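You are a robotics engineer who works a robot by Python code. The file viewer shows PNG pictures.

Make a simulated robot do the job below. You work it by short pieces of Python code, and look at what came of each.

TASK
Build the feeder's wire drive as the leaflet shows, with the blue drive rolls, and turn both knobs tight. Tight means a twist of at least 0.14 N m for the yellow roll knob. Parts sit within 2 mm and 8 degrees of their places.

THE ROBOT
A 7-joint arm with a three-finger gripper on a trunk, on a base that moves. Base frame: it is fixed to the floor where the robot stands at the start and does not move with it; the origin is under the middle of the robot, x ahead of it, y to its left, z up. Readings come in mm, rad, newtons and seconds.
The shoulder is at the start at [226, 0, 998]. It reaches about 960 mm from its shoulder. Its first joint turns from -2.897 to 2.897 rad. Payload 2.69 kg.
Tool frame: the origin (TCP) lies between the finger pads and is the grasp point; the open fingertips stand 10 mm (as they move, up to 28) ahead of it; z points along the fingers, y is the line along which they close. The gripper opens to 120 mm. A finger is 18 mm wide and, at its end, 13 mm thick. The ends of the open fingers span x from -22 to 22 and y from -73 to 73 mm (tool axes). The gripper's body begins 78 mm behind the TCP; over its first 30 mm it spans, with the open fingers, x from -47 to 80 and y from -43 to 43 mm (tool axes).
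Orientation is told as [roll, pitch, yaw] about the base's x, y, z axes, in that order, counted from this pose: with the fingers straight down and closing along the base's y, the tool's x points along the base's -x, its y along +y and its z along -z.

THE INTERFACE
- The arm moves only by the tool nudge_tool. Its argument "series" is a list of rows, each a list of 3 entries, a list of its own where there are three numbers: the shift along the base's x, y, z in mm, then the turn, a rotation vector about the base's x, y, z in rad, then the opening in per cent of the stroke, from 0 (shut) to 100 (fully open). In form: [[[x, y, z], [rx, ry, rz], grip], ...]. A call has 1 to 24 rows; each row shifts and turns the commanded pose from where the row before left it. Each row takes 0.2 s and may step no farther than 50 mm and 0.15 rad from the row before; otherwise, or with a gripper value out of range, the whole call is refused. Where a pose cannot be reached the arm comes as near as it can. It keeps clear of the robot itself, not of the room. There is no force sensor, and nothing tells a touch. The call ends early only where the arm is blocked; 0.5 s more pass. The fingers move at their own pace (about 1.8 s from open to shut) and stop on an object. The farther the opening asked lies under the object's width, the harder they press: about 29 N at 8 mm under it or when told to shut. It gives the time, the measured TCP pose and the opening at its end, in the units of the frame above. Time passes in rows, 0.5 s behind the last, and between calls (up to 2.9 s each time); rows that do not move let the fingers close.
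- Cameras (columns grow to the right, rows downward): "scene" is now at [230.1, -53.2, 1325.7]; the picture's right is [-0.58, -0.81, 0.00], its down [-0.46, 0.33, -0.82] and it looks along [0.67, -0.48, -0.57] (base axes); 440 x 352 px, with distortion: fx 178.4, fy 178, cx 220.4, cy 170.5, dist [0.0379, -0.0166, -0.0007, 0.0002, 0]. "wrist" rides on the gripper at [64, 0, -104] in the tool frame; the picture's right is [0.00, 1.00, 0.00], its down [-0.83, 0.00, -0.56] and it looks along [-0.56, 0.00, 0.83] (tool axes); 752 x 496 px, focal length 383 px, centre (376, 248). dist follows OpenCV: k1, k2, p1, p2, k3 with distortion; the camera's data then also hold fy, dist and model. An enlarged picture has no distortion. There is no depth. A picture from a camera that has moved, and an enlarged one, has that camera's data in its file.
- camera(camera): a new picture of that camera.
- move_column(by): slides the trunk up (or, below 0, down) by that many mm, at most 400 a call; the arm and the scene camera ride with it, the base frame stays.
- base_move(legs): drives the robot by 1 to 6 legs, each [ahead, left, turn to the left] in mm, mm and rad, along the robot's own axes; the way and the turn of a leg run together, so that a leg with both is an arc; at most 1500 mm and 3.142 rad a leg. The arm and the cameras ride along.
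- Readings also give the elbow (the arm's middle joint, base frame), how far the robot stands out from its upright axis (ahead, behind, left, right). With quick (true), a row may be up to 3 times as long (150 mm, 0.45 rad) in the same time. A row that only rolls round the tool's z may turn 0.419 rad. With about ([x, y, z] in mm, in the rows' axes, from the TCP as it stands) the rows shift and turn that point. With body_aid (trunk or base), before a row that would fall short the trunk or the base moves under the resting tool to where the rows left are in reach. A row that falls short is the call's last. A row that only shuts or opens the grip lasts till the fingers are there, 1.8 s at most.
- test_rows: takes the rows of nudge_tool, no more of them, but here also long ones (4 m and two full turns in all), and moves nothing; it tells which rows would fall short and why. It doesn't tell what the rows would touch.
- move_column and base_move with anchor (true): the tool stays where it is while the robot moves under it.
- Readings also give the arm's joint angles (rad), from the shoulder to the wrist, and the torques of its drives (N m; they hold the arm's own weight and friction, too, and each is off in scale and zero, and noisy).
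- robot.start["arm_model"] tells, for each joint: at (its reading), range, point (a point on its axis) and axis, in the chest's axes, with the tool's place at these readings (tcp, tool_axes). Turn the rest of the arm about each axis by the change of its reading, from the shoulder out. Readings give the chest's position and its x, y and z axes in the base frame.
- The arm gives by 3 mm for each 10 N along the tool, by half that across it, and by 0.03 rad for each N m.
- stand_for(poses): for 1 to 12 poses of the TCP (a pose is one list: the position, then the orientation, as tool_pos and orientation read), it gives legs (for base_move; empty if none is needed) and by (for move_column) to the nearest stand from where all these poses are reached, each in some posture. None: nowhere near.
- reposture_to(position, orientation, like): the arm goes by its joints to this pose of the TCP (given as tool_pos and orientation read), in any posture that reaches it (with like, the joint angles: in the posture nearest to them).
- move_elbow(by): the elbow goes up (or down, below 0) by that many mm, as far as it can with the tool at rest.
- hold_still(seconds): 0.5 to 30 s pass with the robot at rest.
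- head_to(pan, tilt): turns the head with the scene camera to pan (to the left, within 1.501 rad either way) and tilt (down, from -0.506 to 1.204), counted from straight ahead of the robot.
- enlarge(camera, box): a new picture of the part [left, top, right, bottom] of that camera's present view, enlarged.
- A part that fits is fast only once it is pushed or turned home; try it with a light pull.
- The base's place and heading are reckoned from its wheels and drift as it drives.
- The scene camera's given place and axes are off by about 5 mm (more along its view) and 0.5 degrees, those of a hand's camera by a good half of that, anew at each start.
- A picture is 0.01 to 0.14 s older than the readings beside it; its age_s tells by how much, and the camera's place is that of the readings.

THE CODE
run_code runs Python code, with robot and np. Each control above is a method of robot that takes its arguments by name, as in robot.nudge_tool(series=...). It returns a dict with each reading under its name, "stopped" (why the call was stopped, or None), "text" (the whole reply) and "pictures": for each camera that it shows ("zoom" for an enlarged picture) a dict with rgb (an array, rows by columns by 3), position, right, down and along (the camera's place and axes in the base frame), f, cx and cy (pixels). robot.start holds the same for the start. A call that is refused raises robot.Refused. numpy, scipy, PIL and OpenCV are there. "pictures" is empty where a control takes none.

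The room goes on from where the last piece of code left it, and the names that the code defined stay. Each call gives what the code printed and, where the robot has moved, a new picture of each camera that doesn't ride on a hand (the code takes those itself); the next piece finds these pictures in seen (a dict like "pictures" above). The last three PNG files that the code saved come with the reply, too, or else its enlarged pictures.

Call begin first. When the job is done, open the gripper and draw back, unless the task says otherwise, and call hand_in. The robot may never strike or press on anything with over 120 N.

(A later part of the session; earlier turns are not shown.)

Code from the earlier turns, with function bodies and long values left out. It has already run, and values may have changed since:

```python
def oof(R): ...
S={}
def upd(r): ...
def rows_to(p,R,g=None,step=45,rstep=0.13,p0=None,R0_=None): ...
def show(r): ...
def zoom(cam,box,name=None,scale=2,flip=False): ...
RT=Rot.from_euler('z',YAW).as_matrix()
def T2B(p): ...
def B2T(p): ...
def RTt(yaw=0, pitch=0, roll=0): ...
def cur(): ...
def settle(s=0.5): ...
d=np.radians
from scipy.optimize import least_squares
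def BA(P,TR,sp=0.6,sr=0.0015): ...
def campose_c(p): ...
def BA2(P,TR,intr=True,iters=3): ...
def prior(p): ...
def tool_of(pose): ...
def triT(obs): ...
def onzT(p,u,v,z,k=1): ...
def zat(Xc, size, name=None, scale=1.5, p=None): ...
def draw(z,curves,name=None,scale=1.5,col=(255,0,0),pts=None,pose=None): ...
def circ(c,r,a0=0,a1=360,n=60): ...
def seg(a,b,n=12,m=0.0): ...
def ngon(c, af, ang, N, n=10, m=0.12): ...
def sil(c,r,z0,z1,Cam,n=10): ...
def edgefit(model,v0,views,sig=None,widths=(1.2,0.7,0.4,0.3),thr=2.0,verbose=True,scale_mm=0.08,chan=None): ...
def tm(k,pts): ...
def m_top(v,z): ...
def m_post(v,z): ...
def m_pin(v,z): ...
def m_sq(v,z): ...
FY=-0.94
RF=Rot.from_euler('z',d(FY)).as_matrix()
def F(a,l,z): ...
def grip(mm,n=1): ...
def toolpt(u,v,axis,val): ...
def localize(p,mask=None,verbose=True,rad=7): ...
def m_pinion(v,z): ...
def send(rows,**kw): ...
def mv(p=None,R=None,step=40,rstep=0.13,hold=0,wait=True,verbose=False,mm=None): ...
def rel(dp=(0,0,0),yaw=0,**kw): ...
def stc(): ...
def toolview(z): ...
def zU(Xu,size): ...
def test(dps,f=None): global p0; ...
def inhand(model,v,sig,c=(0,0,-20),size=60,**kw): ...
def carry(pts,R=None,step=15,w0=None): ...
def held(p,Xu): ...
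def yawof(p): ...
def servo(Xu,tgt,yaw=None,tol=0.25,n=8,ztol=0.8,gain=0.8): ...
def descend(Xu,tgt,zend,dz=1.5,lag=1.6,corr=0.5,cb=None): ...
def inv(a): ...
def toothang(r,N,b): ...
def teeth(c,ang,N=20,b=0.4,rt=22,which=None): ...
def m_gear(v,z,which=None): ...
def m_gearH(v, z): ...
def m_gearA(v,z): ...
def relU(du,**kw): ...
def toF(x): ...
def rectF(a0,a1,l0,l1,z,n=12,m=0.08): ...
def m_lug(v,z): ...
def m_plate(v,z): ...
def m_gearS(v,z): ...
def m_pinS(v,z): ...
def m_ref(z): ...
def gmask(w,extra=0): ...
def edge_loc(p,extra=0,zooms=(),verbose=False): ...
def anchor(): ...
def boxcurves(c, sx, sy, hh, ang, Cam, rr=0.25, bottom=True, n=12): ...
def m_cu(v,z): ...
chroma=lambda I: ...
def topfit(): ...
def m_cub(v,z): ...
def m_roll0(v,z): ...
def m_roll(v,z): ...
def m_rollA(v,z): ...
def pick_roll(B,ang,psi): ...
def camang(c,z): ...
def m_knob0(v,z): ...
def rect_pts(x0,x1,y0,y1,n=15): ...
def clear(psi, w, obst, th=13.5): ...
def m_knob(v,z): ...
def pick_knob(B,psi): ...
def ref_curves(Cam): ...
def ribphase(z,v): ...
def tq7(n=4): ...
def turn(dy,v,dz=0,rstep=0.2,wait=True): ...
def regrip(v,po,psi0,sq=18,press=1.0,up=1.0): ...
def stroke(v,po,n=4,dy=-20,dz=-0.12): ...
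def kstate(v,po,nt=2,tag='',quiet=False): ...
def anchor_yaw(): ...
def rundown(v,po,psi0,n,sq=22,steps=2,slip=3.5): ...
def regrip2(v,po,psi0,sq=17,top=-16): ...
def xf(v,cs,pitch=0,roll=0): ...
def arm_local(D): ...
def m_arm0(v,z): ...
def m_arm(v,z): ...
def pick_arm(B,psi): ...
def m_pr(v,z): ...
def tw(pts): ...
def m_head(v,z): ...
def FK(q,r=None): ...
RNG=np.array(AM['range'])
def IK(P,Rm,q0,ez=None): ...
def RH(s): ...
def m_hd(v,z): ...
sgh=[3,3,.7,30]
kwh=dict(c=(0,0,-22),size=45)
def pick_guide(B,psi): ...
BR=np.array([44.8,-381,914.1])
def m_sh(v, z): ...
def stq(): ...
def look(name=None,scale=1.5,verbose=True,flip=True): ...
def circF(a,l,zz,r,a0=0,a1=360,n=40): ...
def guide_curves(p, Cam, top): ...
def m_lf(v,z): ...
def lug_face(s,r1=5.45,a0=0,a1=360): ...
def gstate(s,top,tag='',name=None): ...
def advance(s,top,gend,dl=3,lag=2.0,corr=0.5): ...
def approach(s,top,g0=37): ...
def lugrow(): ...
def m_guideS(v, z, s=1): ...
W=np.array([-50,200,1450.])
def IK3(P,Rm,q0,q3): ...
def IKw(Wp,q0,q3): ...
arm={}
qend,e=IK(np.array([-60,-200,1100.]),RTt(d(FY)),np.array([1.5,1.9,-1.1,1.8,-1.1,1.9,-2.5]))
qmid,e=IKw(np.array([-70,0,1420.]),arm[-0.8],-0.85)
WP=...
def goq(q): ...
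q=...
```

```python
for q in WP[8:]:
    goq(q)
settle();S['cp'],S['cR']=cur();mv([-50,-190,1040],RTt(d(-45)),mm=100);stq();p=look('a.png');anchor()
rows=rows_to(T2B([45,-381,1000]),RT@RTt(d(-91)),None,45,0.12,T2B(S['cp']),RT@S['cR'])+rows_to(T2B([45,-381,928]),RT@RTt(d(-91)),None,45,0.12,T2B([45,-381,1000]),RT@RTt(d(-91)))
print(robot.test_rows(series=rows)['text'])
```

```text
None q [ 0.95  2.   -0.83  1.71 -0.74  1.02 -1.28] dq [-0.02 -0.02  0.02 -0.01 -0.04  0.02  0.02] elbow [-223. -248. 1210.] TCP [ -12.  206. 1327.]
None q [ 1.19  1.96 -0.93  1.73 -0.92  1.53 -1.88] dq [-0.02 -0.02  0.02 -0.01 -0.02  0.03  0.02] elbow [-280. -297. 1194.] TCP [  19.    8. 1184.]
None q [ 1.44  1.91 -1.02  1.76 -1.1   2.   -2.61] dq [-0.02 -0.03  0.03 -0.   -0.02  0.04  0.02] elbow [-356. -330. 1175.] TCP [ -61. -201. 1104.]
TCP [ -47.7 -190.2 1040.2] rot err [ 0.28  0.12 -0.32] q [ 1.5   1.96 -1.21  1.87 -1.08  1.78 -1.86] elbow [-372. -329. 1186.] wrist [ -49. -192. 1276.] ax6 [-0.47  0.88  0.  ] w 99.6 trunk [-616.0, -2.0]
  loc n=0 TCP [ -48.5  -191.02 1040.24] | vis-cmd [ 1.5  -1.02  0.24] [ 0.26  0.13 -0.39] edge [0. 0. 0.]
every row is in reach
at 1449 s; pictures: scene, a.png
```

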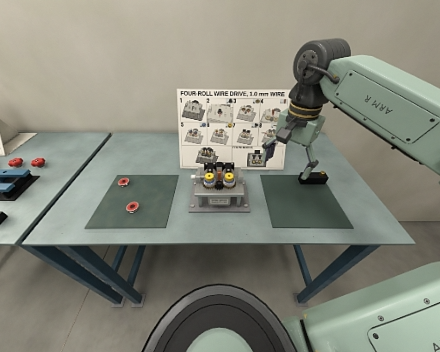

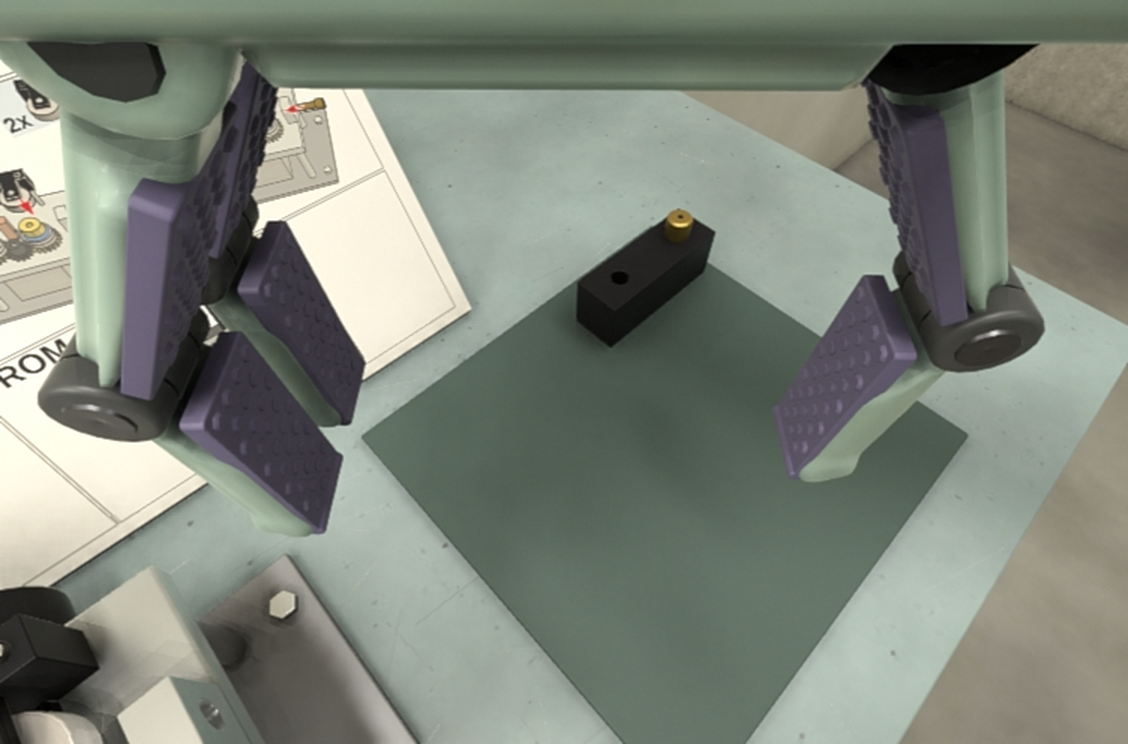

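```python
mv([45,-381,1000],RTt(d(-91)),wait=False,mm=28);mv([45,-381,970],step=15);stq();p=look()
z=zat(BR-[0,0,6],70);v=edgefit(m_hd,[*BR,0],[z],sig=[3,3,2,30],thr=1,widths=(2.5,1.5,1,0.5,0.3));draw(z,m_hd(v,z),'a.png',1.2)
```

```text
TCP [  43.3 -379.9  969.7] rot err [-0.23  0.18  0.3 ] q [ 1.32  1.88 -1.53  1.25 -1.3   1.7  -1.61] elbow [-310. -328. 1148.] wrist [  43. -380. 1204.] ax6 [ 0.05  1.   -0.  ] w 28.0 trunk [-616.0, -2.0]
  loc n=0 TCP [  43.45 -380.53  969.68] | vis-cmd [-1.55  0.47 -0.32] [-0.14  0.13  0.37] edge [0. 0. 0.]
  fit [  44.41 -380.14  915.42   -0.95] inl 91/92 med 0.048 sd [0.04 0.19 0.48 5.52]
at 1452 s; pictures: scene, a.png
```

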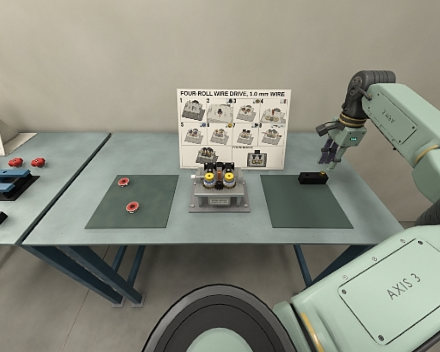

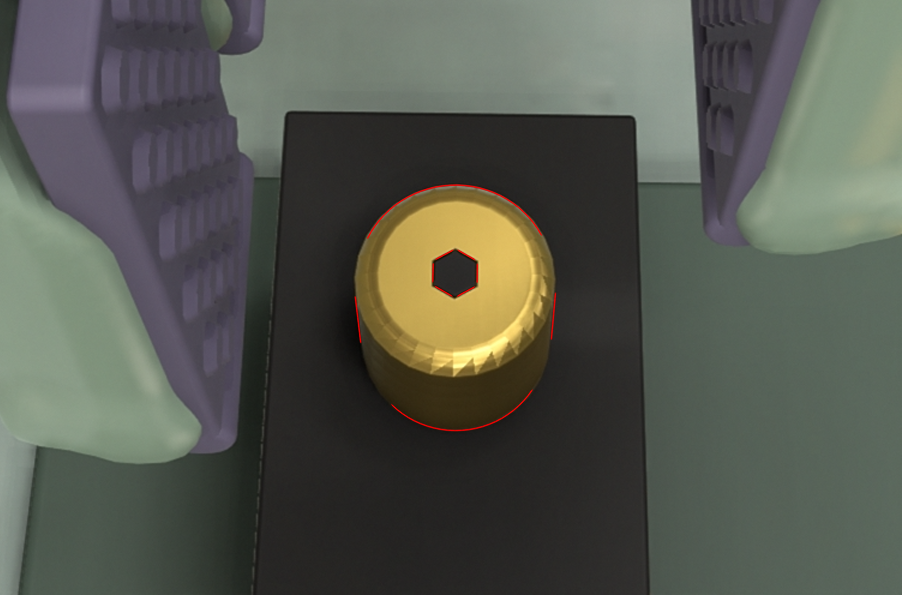

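```python
anchor()
v=pick_guide(np.array([44.6,-380.5,914.8]),-91)
rel([0,0,14],step=2);rel([0,0,26],step=3,verbose=True)
v,i1=inhand(m_hd,v,sgh,**kwh);z2_=zU((0,0,-38),70);vb=v.copy()
sh=edgefit(m_sh,[v[0],v[1],5,-54,0],[z2_],sig=[.01,.05,1,10,3],thr=1,widths=(2,1.2,0.6,0.3));draw(z2_,m_sh(sh,z2_),'b.png',1.2)
```

```text
t=1453.6 cmd [  44.6 -380.5  955. ] [  0.   0. -91.] read-cmd [0.7 0.3 0.8] [-0.2  0.1 -0.2] w 28.0 q6,7 [1.684, -1.597] tq7 0.01
  loc n=0 TCP [  45.21 -381.03  955.28] | vis-cmd [ 0.61 -0.53  0.28] [-0.2   0.05 -0.2 ] edge [0. 0. 0.]
  fit [  44.54 -380.95  914.54   -0.94] inl 92/92 med 0.051 sd [0.04 0.16 0.38 5.91]
[ -0.257   0.116 -27.141]
t=1455.4 cmd [  44.34 -380.38  927.86] [  0.   0. -91.] read-cmd [ 1.8  0.  -0.5] [-0.2  0.1 -0.2] w 28.0 q6,7 [1.648, -1.585] tq7 0.05
  fit [ -0.07  -1.92 -14.71  89.22] inl 92/92 med 0.059 sd [0.17 0.04 0.33 6.15]
  fit [  0.08   0.08 -15.09  89.88] inl 92/92 med 0.047 sd [0.16 0.04 0.32 6.35]
t=1458.7 cmd [  43.05 -380.39  927.86] [  0.   0. -91.] read-cmd [2.3 1.  0.4] [-0.2  0.1 -0.2] w 13.5 q6,7 [1.648, -1.583] tq7 0.02
  fit [  0.21   0.03 -15.1   89.36] inl 81/92 med 0.044 sd [0.17 0.04 0.33 6.42]
t=1460.3 cmd [  43.05 -380.39  933.86] [  0.   0. -91.] read-cmd [ 1.3 -0.4  0.1] [-0.2  0.1 -0.2] w 13.5 q6,7 [1.655, -1.587] tq7 0.03
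  fit [  0.21   0.02 -15.13  89.28] inl 81/92 med 0.051 sd [0.17 0.04 0.34 6.52]
t=1465.3 cmd [  43.05 -380.39  973.86] [  0.   0. -91.] read-cmd [1.3 1.1 2.4] [-0.2  0.1 -0.2] w 13.5 q6,7 [1.714, -1.609] tq7 0.07
  fit [  0.34   0.   -15.41  89.26] inl 75/92 med 0.070 sd [0.18 0.04 0.36 6.28]
  fit [  0.34   0.     4.84 -55.93   0.19] inl 62/62 med 0.009 sd [0.01 0.05 0.04 0.19 0.11]
at 1465 s; pictures: scene, a.png, b.png
```

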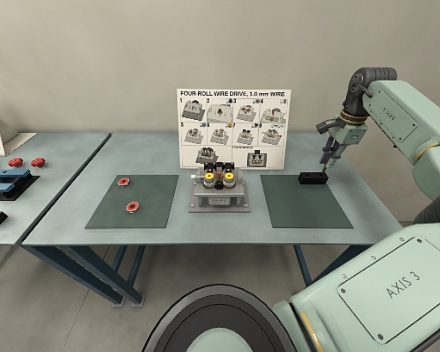

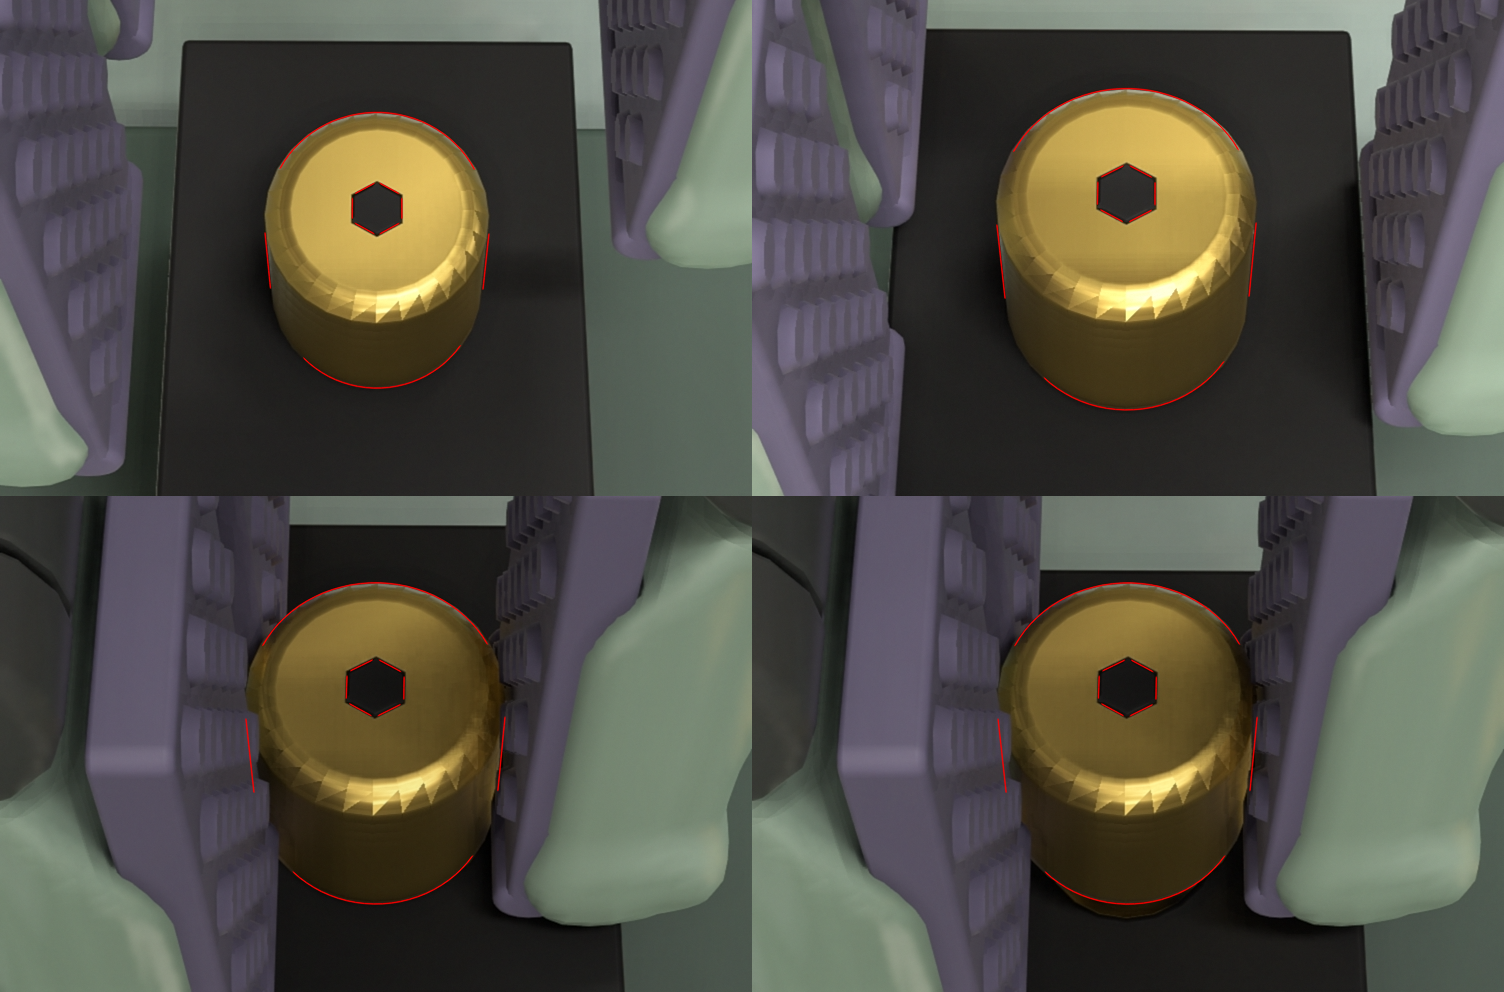

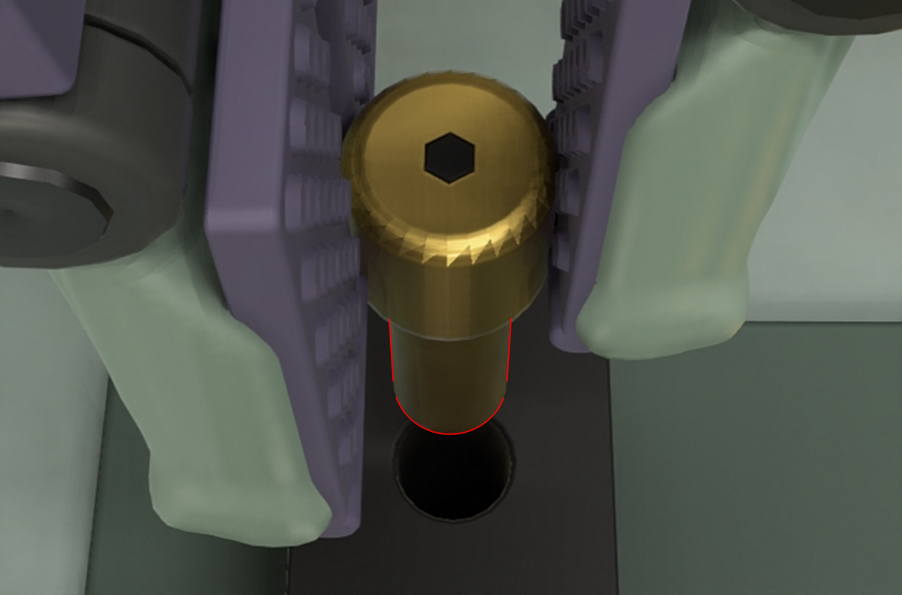

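```python
vb=np.array([0.25,0.02,-15.15,89.3])
carry([[30,-370,1040]]);carry([[-18,-190,1050]]);stq()
print(robot.test_rows(series=rows_to(T2B([-18,-185,1050]),RT@RH(1),None,40,0.1,T2B(S['cp']),RT@S['cR']))['text'])
carry([[-18,-185,1050]],RH(1));stq()
ez=FK(S['q'])[2][3][2]
if ez<1150: r=upd(robot.move_elbow(by=float(1170-ez)));print(r['stopped']);settle();stq()
p=look();anchor()
if FK(S['q'])[2][3][2]>1100:
    mv(F(18.45,-170,1000),RH(1),step=10);stq()
    mv(F(18.45,-170,970),RH(1),step=6);stq()
    p=look('a.png',flip=False);zoom('scene',[260,130,400,240],'b.png',2.2)
```

```text
TCP [ -16.5 -191.  1052.7] rot err [-0.17  0.12 -0.22] q [ 1.4   1.96 -1.23  1.76 -1.11  1.81 -1.08] elbow [-340. -321. 1188.] wrist [ -18. -190. 1287.] ax6 [-0.46  0.89 -0.  ] w 13.5 trunk [-616.0, -2.0]
every row is in reach
TCP [ -16.4 -185.2 1052.3] rot err [-0.33  0.53 -0.16] q [ 1.44  1.22 -1.1   1.46 -0.39  1.69 -1.17] elbow [-352. -340.  929.] wrist [ -22. -422. 1053.] ax6 [-0.38  0.01  0.92] w 13.5 trunk [-616.0, -2.0]
None
TCP [ -16.4 -185.2 1052.3] rot err [-0.37  0.56 -0.1 ] q [ 1.43  2.   -2.06  1.46  0.45  1.72 -1.96] elbow [-351. -330. 1173.] wrist [ -22. -422. 1053.] ax6 [ 0.38 -0.    0.92] w 13.5 trunk [-616.0, -2.0]
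  loc n=36 TCP [ -15.95 -185.2  1052.37] | vis-cmd [ 2.05 -0.2   2.37] [-0.29  0.49 -0.1 ] edge [0. 0. 0.]
TCP [ -16.3 -179.   999.6] rot err [ 0.1  -0.02 -0.05] q [ 1.45  1.84 -1.99  1.48  0.3   1.65 -1.95] elbow [-356. -348. 1120.] wrist [ -22. -415.  999.] ax6 [ 0.37 -0.01  0.93] w 13.5 trunk [-616.0, -2.0]
TCP [ -15.6 -179.3  970.8] rot err [ 0.04 -0.01 -0.1 ] q [ 1.44  1.8  -2.02  1.47  0.26  1.64 -1.98] elbow [-352. -351. 1103.] wrist [ -22. -416.  970.] ax6 [ 0.4  -0.01  0.92] w 13.5 trunk [-616.0, -2.0]
  loc n=20 TCP [ -16.35 -179.33  971.06] | vis-cmd [-0.57  0.4   1.06] [ 0.08 -0.06 -0.18] edge [0. 0. 0.]
at 1482 s; pictures: scene, a.png, b.png
```

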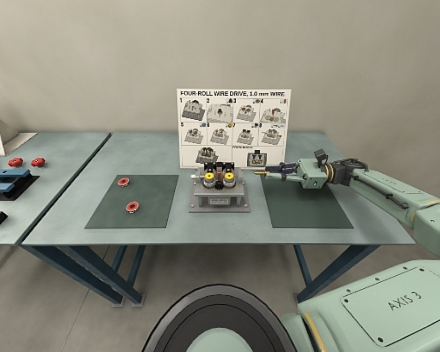

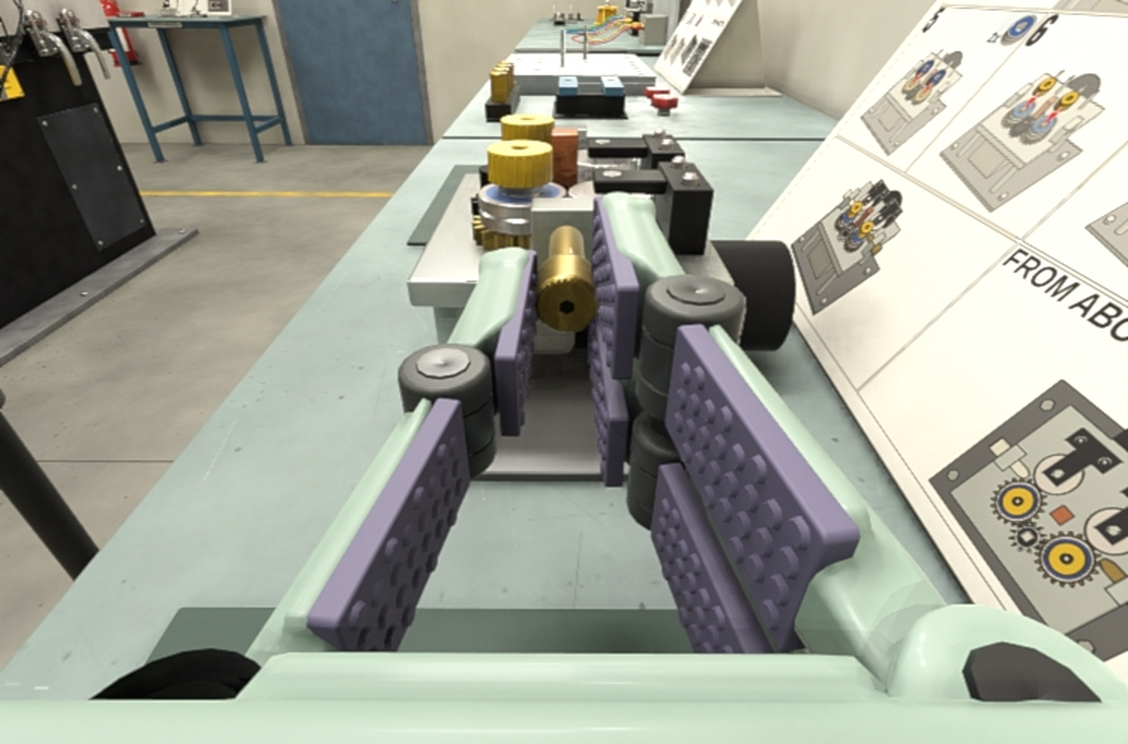

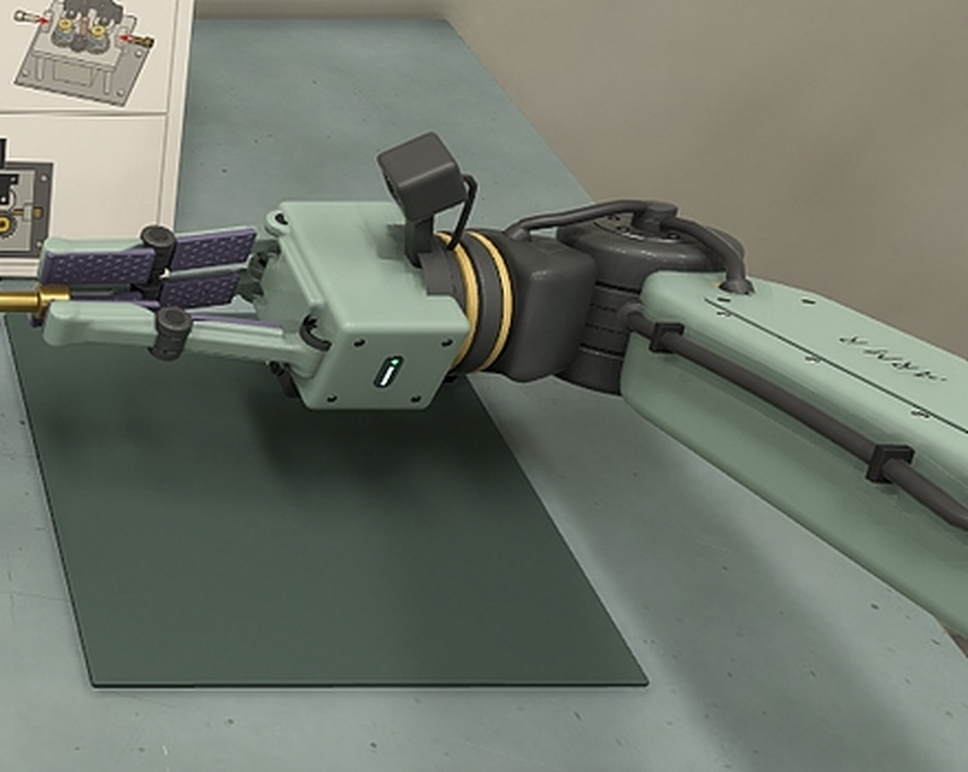

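```python
anchor();mv(F(18.45,-170,954.2),RH(1),step=4);stq()
top=vb[:3]
gap,err,vc=gstate(-1,top,name='b.png')
if abs(vc[2])<2.5 and np.abs(err).max()<3:
    approach(-1,top)
    ok=advance(-1,top,15,dl=3)
    gstate(-1,top,name='a.png');zs=zoom('scene',[228,162,273,198],'c.png',2)
```

```text
TCP [ -16.6 -180.8  951.1] rot err [ 0.1  -0.01  0.41] q [ 1.42  1.78 -2.05  1.44  0.26  1.65 -2.01] elbow [-344. -352. 1094.] wrist [ -19. -417.  952.] ax6 [ 0.42 -0.01  0.91] w 13.5 trunk [-616.0, -2.0]
 gap 66.08 err a,z [1.45 2.2 ] lugfit [-0.07 -0.03 -0.53] axis tilt [-0.46  0.05] vis-cmd [-1.03 -1.23 -2.2 ] w 13.5 n 5
 gap 66.09 err a,z [1.45 2.2 ] lugfit [-0.07 -0.02 -0.53] axis tilt [-0.46  0.05] vis-cmd [-1.03 -1.24 -2.2 ] w 13.5 n 6
 gap 36.75 err a,z [-2.39 -0.68] lugfit [-0.59  0.03  0.64] axis tilt [-0.38  0.11] vis-cmd [ 1.28 -0.99 -1.57] w 13.5 n 10
 gap 36.19 err a,z [-1.02 -0.37] lugfit [-0.34  0.03  0.57] axis tilt [-0.31  0.03] vis-cmd [ 1.76 -0.43 -1.27] w 13.5 n 10
 gap 36.22 err a,z [-0.04 -0.29] lugfit [-0.28  0.01  0.51] axis tilt [-0.32  0.15] vis-cmd [ 1.6  -0.46 -1.17] w 13.5 n 11
 gap 36.18 err a,z [-0.05 -0.27] lugfit [-0.24  0.01  0.51] axis tilt [-0.32  0.15] vis-cmd [ 1.61 -0.42 -1.19] w 13.5 n 11
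 gap 33.26 err a,z [-0.16  0.28] lugfit [-0.46  0.05  0.53] axis tilt [-0.33  0.08] vis-cmd [ 1.75 -0.5  -1.54] w 13.5 n 10
 gap 29.69 err a,z [0.96 0.51] lugfit [-0.2   0.03  0.64] axis tilt [-0.37  0.15] vis-cmd [ 0.75  0.08 -1.97] w 13.5 n 9
 gap 28.40 err a,z [ 0.87 -0.66] lugfit [-0.49 -0.02 -0.51] axis tilt [-0.35  0.1 ] vis-cmd [ 0.33 -1.64 -1.  ] w 13.5 n 6
 gap 25.28 err a,z [-0.15 -0.25] lugfit [-0.28  0.02  0.55] axis tilt [-0.35  0.12] vis-cmd [ 0.92 -1.52 -1.1 ] w 13.5 n 8
 gap 20.87 err a,z [-0.43  0.63] lugfit [-0.42 -0.01  0.55] axis tilt [-0.38  0.07] vis-cmd [ 1.27 -0.1  -1.81] w 13.5 n 9
 gap 18.00 err a,z [-0.38 -0.32] lugfit [-0.39  0.04  0.72] axis tilt [-0.39  0.03] vis-cmd [ 1.43 -0.24 -1.14] w 13.5 n 9
 gap 15.37 err a,z [ 0.42 -0.05] lugfit [-0.25  0.04  0.5 ] axis tilt [-0.1   0.18] vis-cmd [ 0.58 -0.61 -1.37] w 13.5 n 8
 gap 14.96 err a,z [0.46 0.07] lugfit [-0.39  0.01  0.09] axis tilt [-0.1   0.16] vis-cmd [ 0.54 -0.2  -1.47] w 13.5 n 9
at 1498 s; pictures: scene, b.png, a.png, c.png
```

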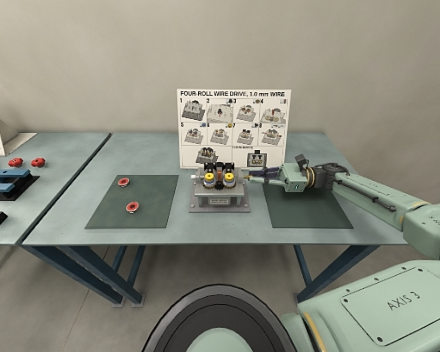

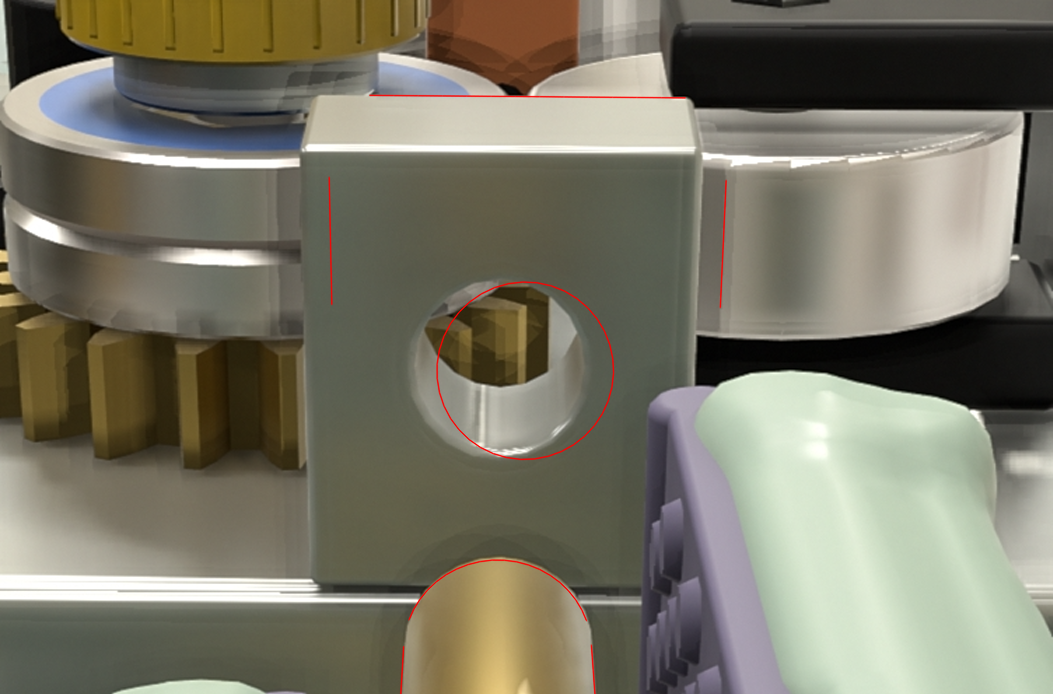

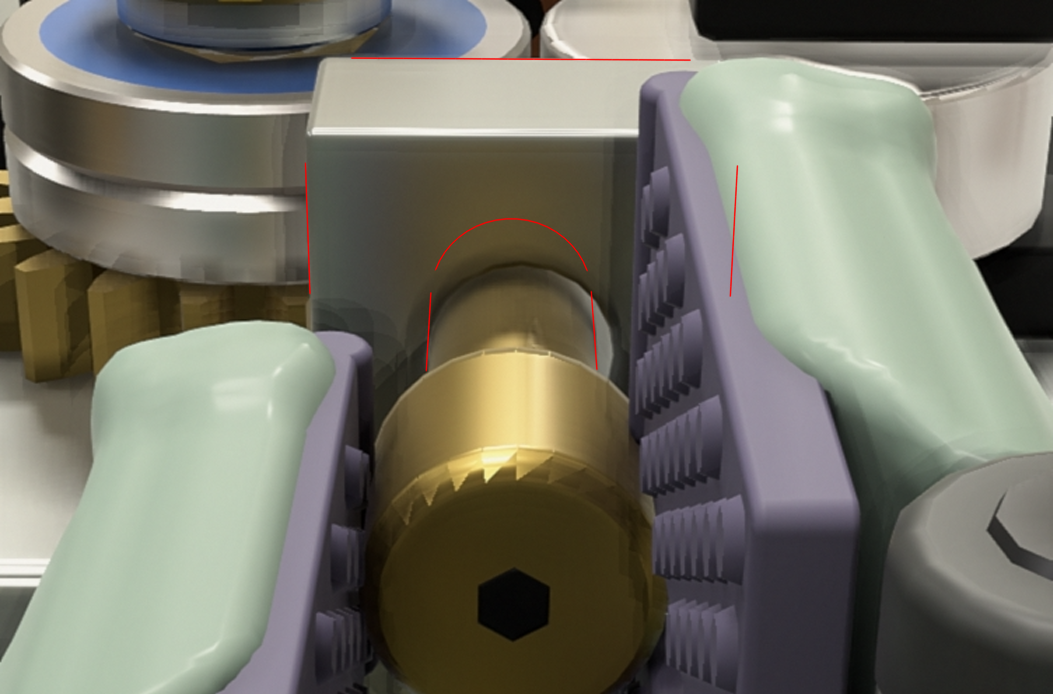

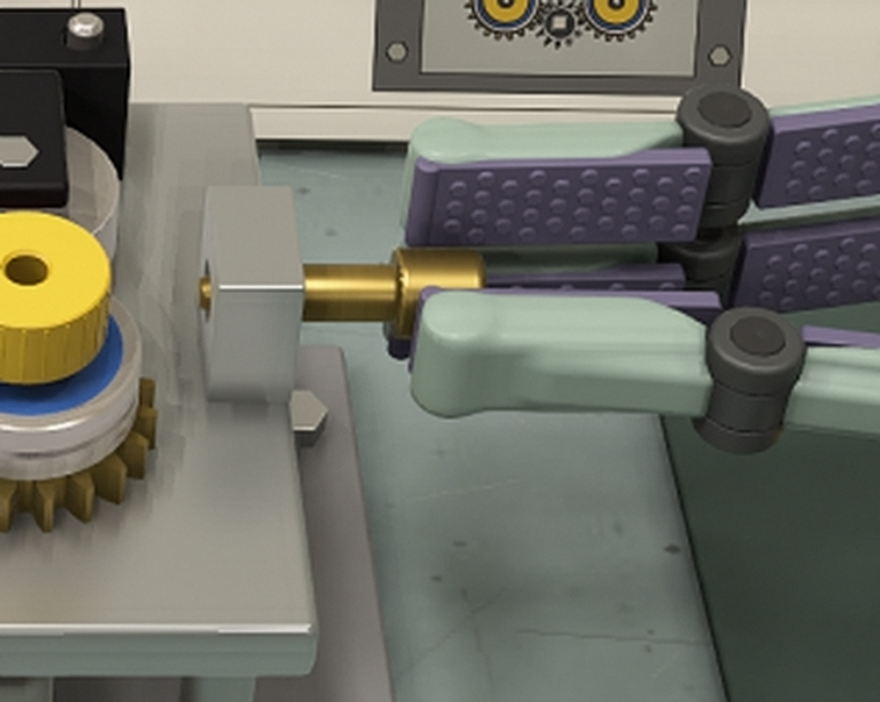

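```python
ok=advance(-1,top,-5.5,dl=2,lag=3.8,corr=0)
v2,i2=inhand(m_hd,vb,[.3,1,3,30],**kwh)
gstate(-1,top,name='a.png');zs=zoom('scene',[224,162,264,194],'b.png',2)
```

```text
gap 15.32 err a,z [ 0.43 -0.03] lugfit [-0.21  0.04  0.47] axis tilt [-0.1   0.18] vis-cmd [ 0.57 -0.56 -1.38] w 13.5 n 11
 gap 14.88 err a,z [0.49 0.11] lugfit [-0.29  0.01  0.47] axis tilt [-0.09  0.17] vis-cmd [ 0.49 -2.12 -1.52] w 13.5 n 9
 gap 12.95 err a,z [0.36 0.2 ] lugfit [-0.69  0.01  0.59] axis tilt [-0.3   0.08] vis-cmd [ 0.78 -2.19 -1.53] w 13.5 n 9
 gap 9.81 err a,z [0.41 0.4 ] lugfit [-0.79  0.    0.53] axis tilt [-0.29  0.14] vis-cmd [ 0.71 -1.05 -1.77] w 13.5 n 10
 gap 8.01 err a,z [1.13 0.39] lugfit [-1.16 -0.01 -0.29] axis tilt [-0.37  0.14] vis-cmd [ 0.03 -1.24 -1.76] w 13.5 n 7
 gap 6.04 err a,z [ 0.4  -0.41] lugfit [-0.23  0.02 -0.54] axis tilt [-0.34  0.02] vis-cmd [ 0.73 -1.28 -0.87] w 13.5 n 7
 gap 3.88 err a,z [ 0.39 -0.1 ] lugfit [-0.24  0.06  0.18] axis tilt [-0.37  0.14] vis-cmd [ 0.75 -1.12 -1.25] w 13.5 n 9
 gap 2.26 err a,z [ 0.35 -0.04] lugfit [-0.25  0.03  0.51] axis tilt [-0.32  0.08] vis-cmd [ 0.75 -1.5  -1.27] w 13.5 n 10
 gap 0.83 err a,z [ 0.14 -0.03] lugfit [-0.62  0.03  0.63] axis tilt [-0.35  0.15] vis-cmd [ 0.97 -2.07 -1.32] w 13.5 n 9
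 gap -1.57 err a,z [0.14 0.28] lugfit [-0.53 -0.01  0.13] axis tilt [-0.32  0.16] vis-cmd [ 0.94 -1.67 -1.64] w 13.5 n 13
 gap -1.59 err a,z [0.09 0.27] lugfit [-0.57  0.02  0.06] axis tilt [-0.26  0.14] vis-cmd [ 0.96 -3.65 -1.61] w 13.5 n 9
 gap -1.61 err a,z [0.02 0.3 ] lugfit [-0.61  0.02  0.15] axis tilt [-0.21  0.15] vis-cmd [ 1.01 -4.45 -1.65] w 13.5 n 10
resistance 3.89
  fit [  0.33  -0.02 -15.59  89.66] inl 83/92 med 0.063 sd [0.17 0.04 0.34 6.13]
 gap -1.45 err a,z [0.05 0.24] lugfit [-0.51  0.04  0.31] axis tilt [-0.21  0.16] vis-cmd [ 0.98 -4.61 -1.59] w 13.5 n 10
at 1510 s; pictures: scene, a.png, b.png
```

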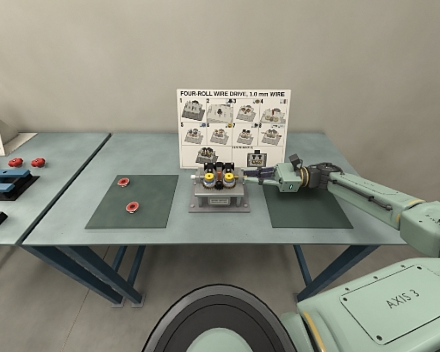

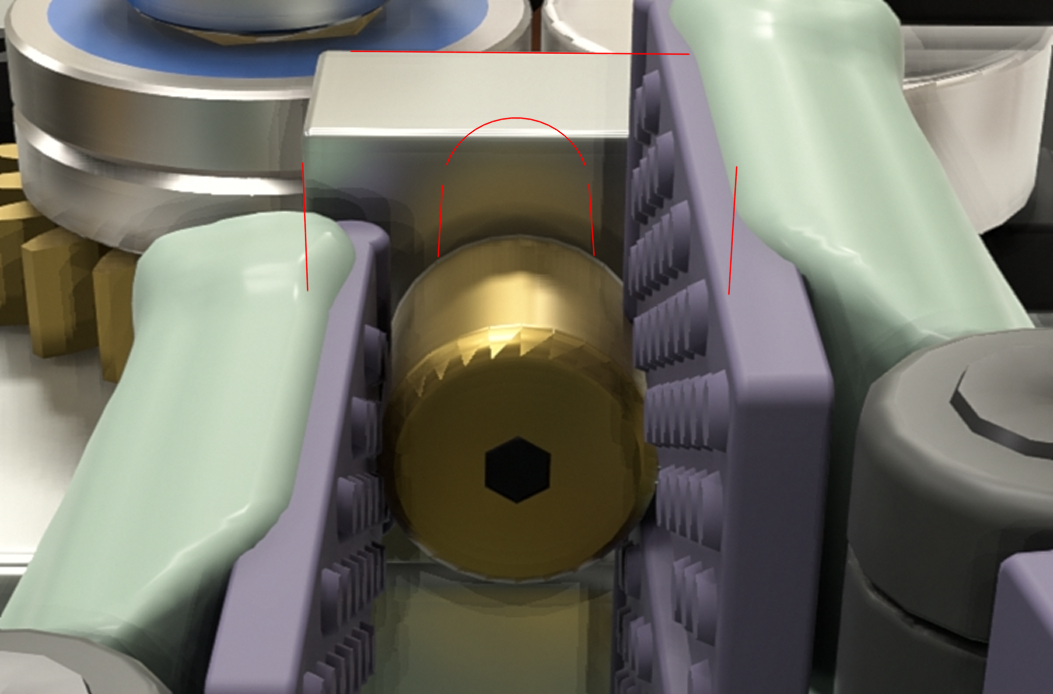

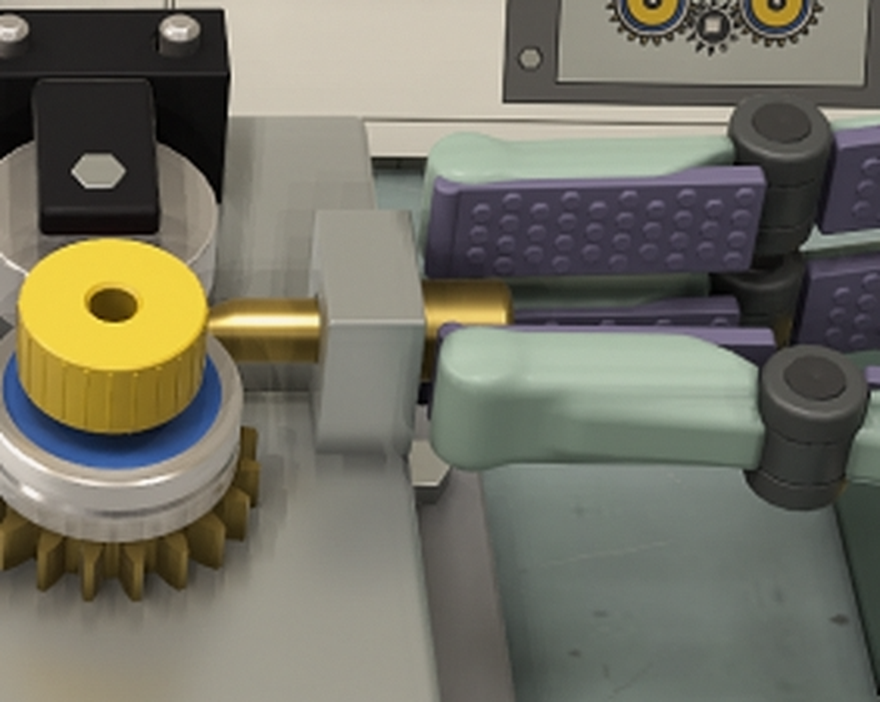

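```python
stq(); 
rel(RF@np.array([0,-2,0]),step=1); grip(24); settle()
rel(RF@np.array([0,-25,0]),step=4)
p=look('a.png',flip=True)
stq()
```

```text
TCP [ -15.8 -114.4  953.7] rot err [ 0.1  -0.03  0.24] q [ 1.43  1.8  -2.02  1.65  0.27  1.46 -2.02] elbow [-348. -350. 1104.] wrist [ -19. -349.  954.] ax6 [ 0.44 -0.01  0.9 ] w 13.5 trunk [-616.0, -2.0]
  loc n=10 TCP [ -16.05 -137.18  954.08] | vis-cmd [-0.07 -1.37 -1.44] [ 0.08 -0.04  0.22] edge [0. 0. 0.]
TCP [ -15.9 -137.4  953.2] rot err [ 0.1  -0.04  0.3 ] q [ 1.43  1.79 -2.03  1.58  0.26  1.53 -2.02] elbow [-347. -349. 1102.] wrist [ -18. -372.  955.] ax6 [ 0.43 -0.01  0.9 ] w 23.7 trunk [-616.0, -2.0]
at 1515 s; pictures: scene, a.png
```

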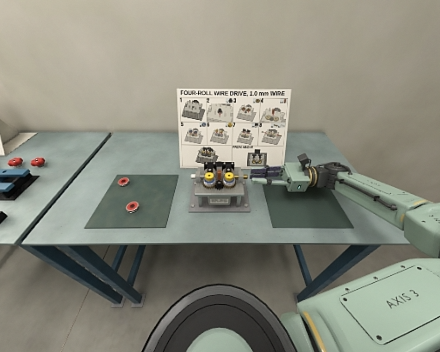

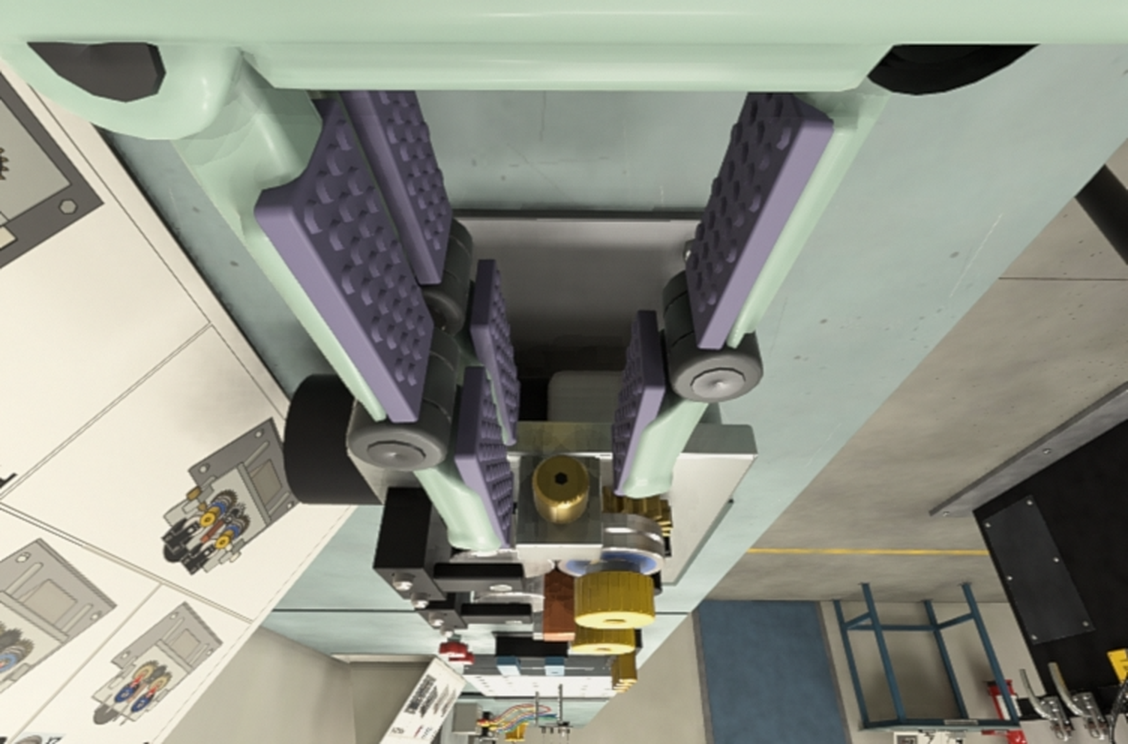

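```python
mv(F(18.5,-165,955),step=15,wait=False); mv([-18,-185,1045],step=20)
stq()
mv([-18,-185,1050],RTt(d(-91)),rstep=0.1)
stq()
p=look('a.png')
```

```text
TCP [ -17.2 -186.8 1042.3] rot err [ 0.1  -0.03  0.41] q [ 1.47  1.88 -1.93  1.46  0.34  1.69 -1.88] elbow [-361. -343. 1139.] wrist [ -21. -422. 1043.] ax6 [ 0.3  -0.    0.95] w 23.7 trunk [-616.0, -2.0]
TCP [ -17.5 -185.9 1047.8] rot err [0.4  0.11 0.01] q [ 1.41  2.   -1.26  1.77 -1.08  1.76 -1.09] elbow [-345. -316. 1198.] wrist [ -19. -186. 1284.] ax6 [-0.45  0.89  0.01] w 23.7 trunk [-616.0, -2.0]
  loc n=15 TCP [ -17.48 -186.87 1047.48] | vis-cmd [ 0.52 -1.87 -2.52] [ 0.31  0.12 -0.01] edge [0. 0. 0.]
at 1522 s; pictures: scene, a.png
```

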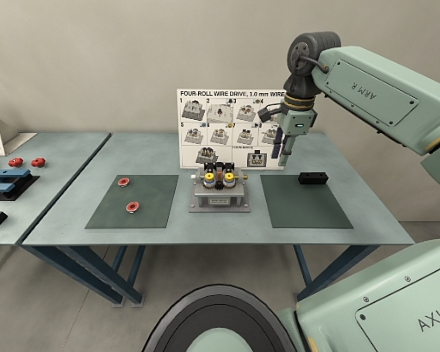

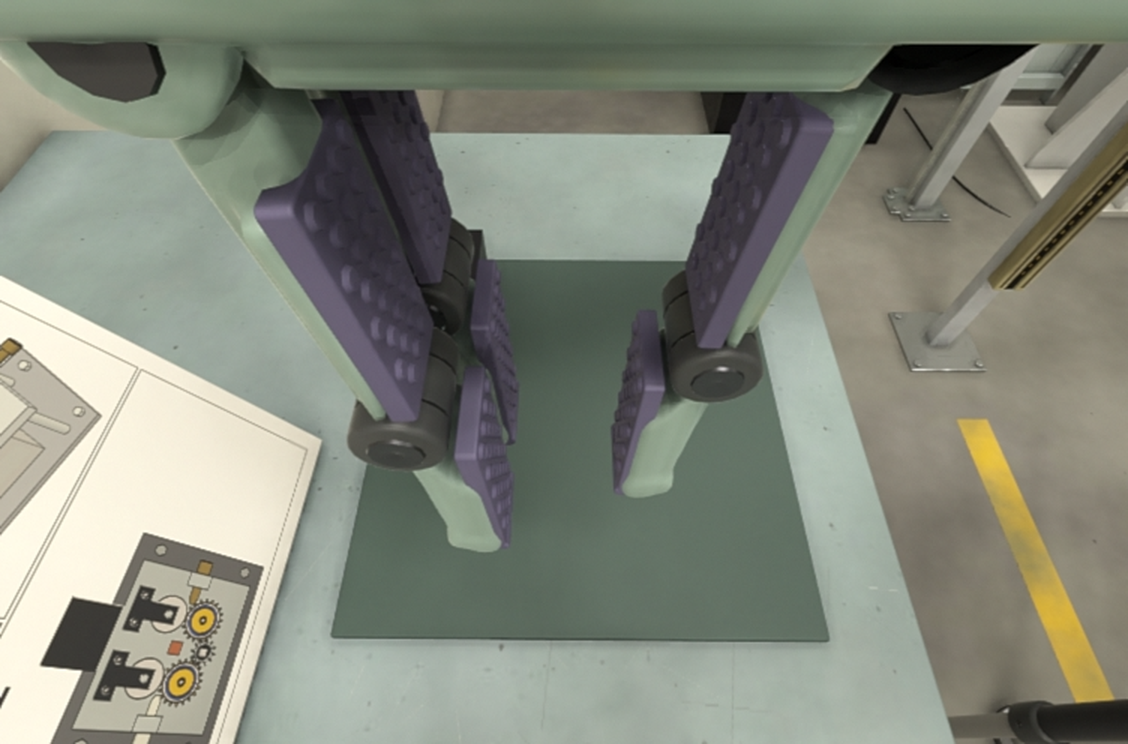

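```python
mv([-18,-185,1050],RTt(d(FY)),rstep=0.12,mm=100)
stq()
mv([20,-85,1035],RTt(d(FY)),step=20,mm=100)
stq()
p=look('c.png'); anchor()
zat(F(18.45,-68,954),85,'a.png')
zat(F(18,0,960),190,'b.png')
```

```text
TCP [ -17.6 -186.4 1048.7] rot err [-0.06  0.12 -0.03] q [ 1.36  1.89 -1.17  1.77 -1.17  1.88 -2.6 ] elbow [-326. -328. 1164.] wrist [ -17. -186. 1285.] ax6 [-0.5   0.87 -0.  ] w 99.3 trunk [-616.0, -2.0]
TCP [  20.3  -86.9 1034. ] rot err [-0.05  0.23 -0.03] q [ 1.14  1.93 -1.25  1.77 -1.14  1.8  -2.4 ] elbow [-260. -293. 1176.] wrist [  21.  -86. 1270.] ax6 [-0.66  0.75  0.  ] w 99.3 trunk [-616.0, -2.0]
  loc n=81 TCP [  20.58  -87.36 1034.02] | vis-cmd [ 0.58 -2.36 -0.98] [-0.05  0.24 -0.05] edge [0. 0. 0.]
at 1527 s; pictures: scene, c.png, a.png, b.png
```

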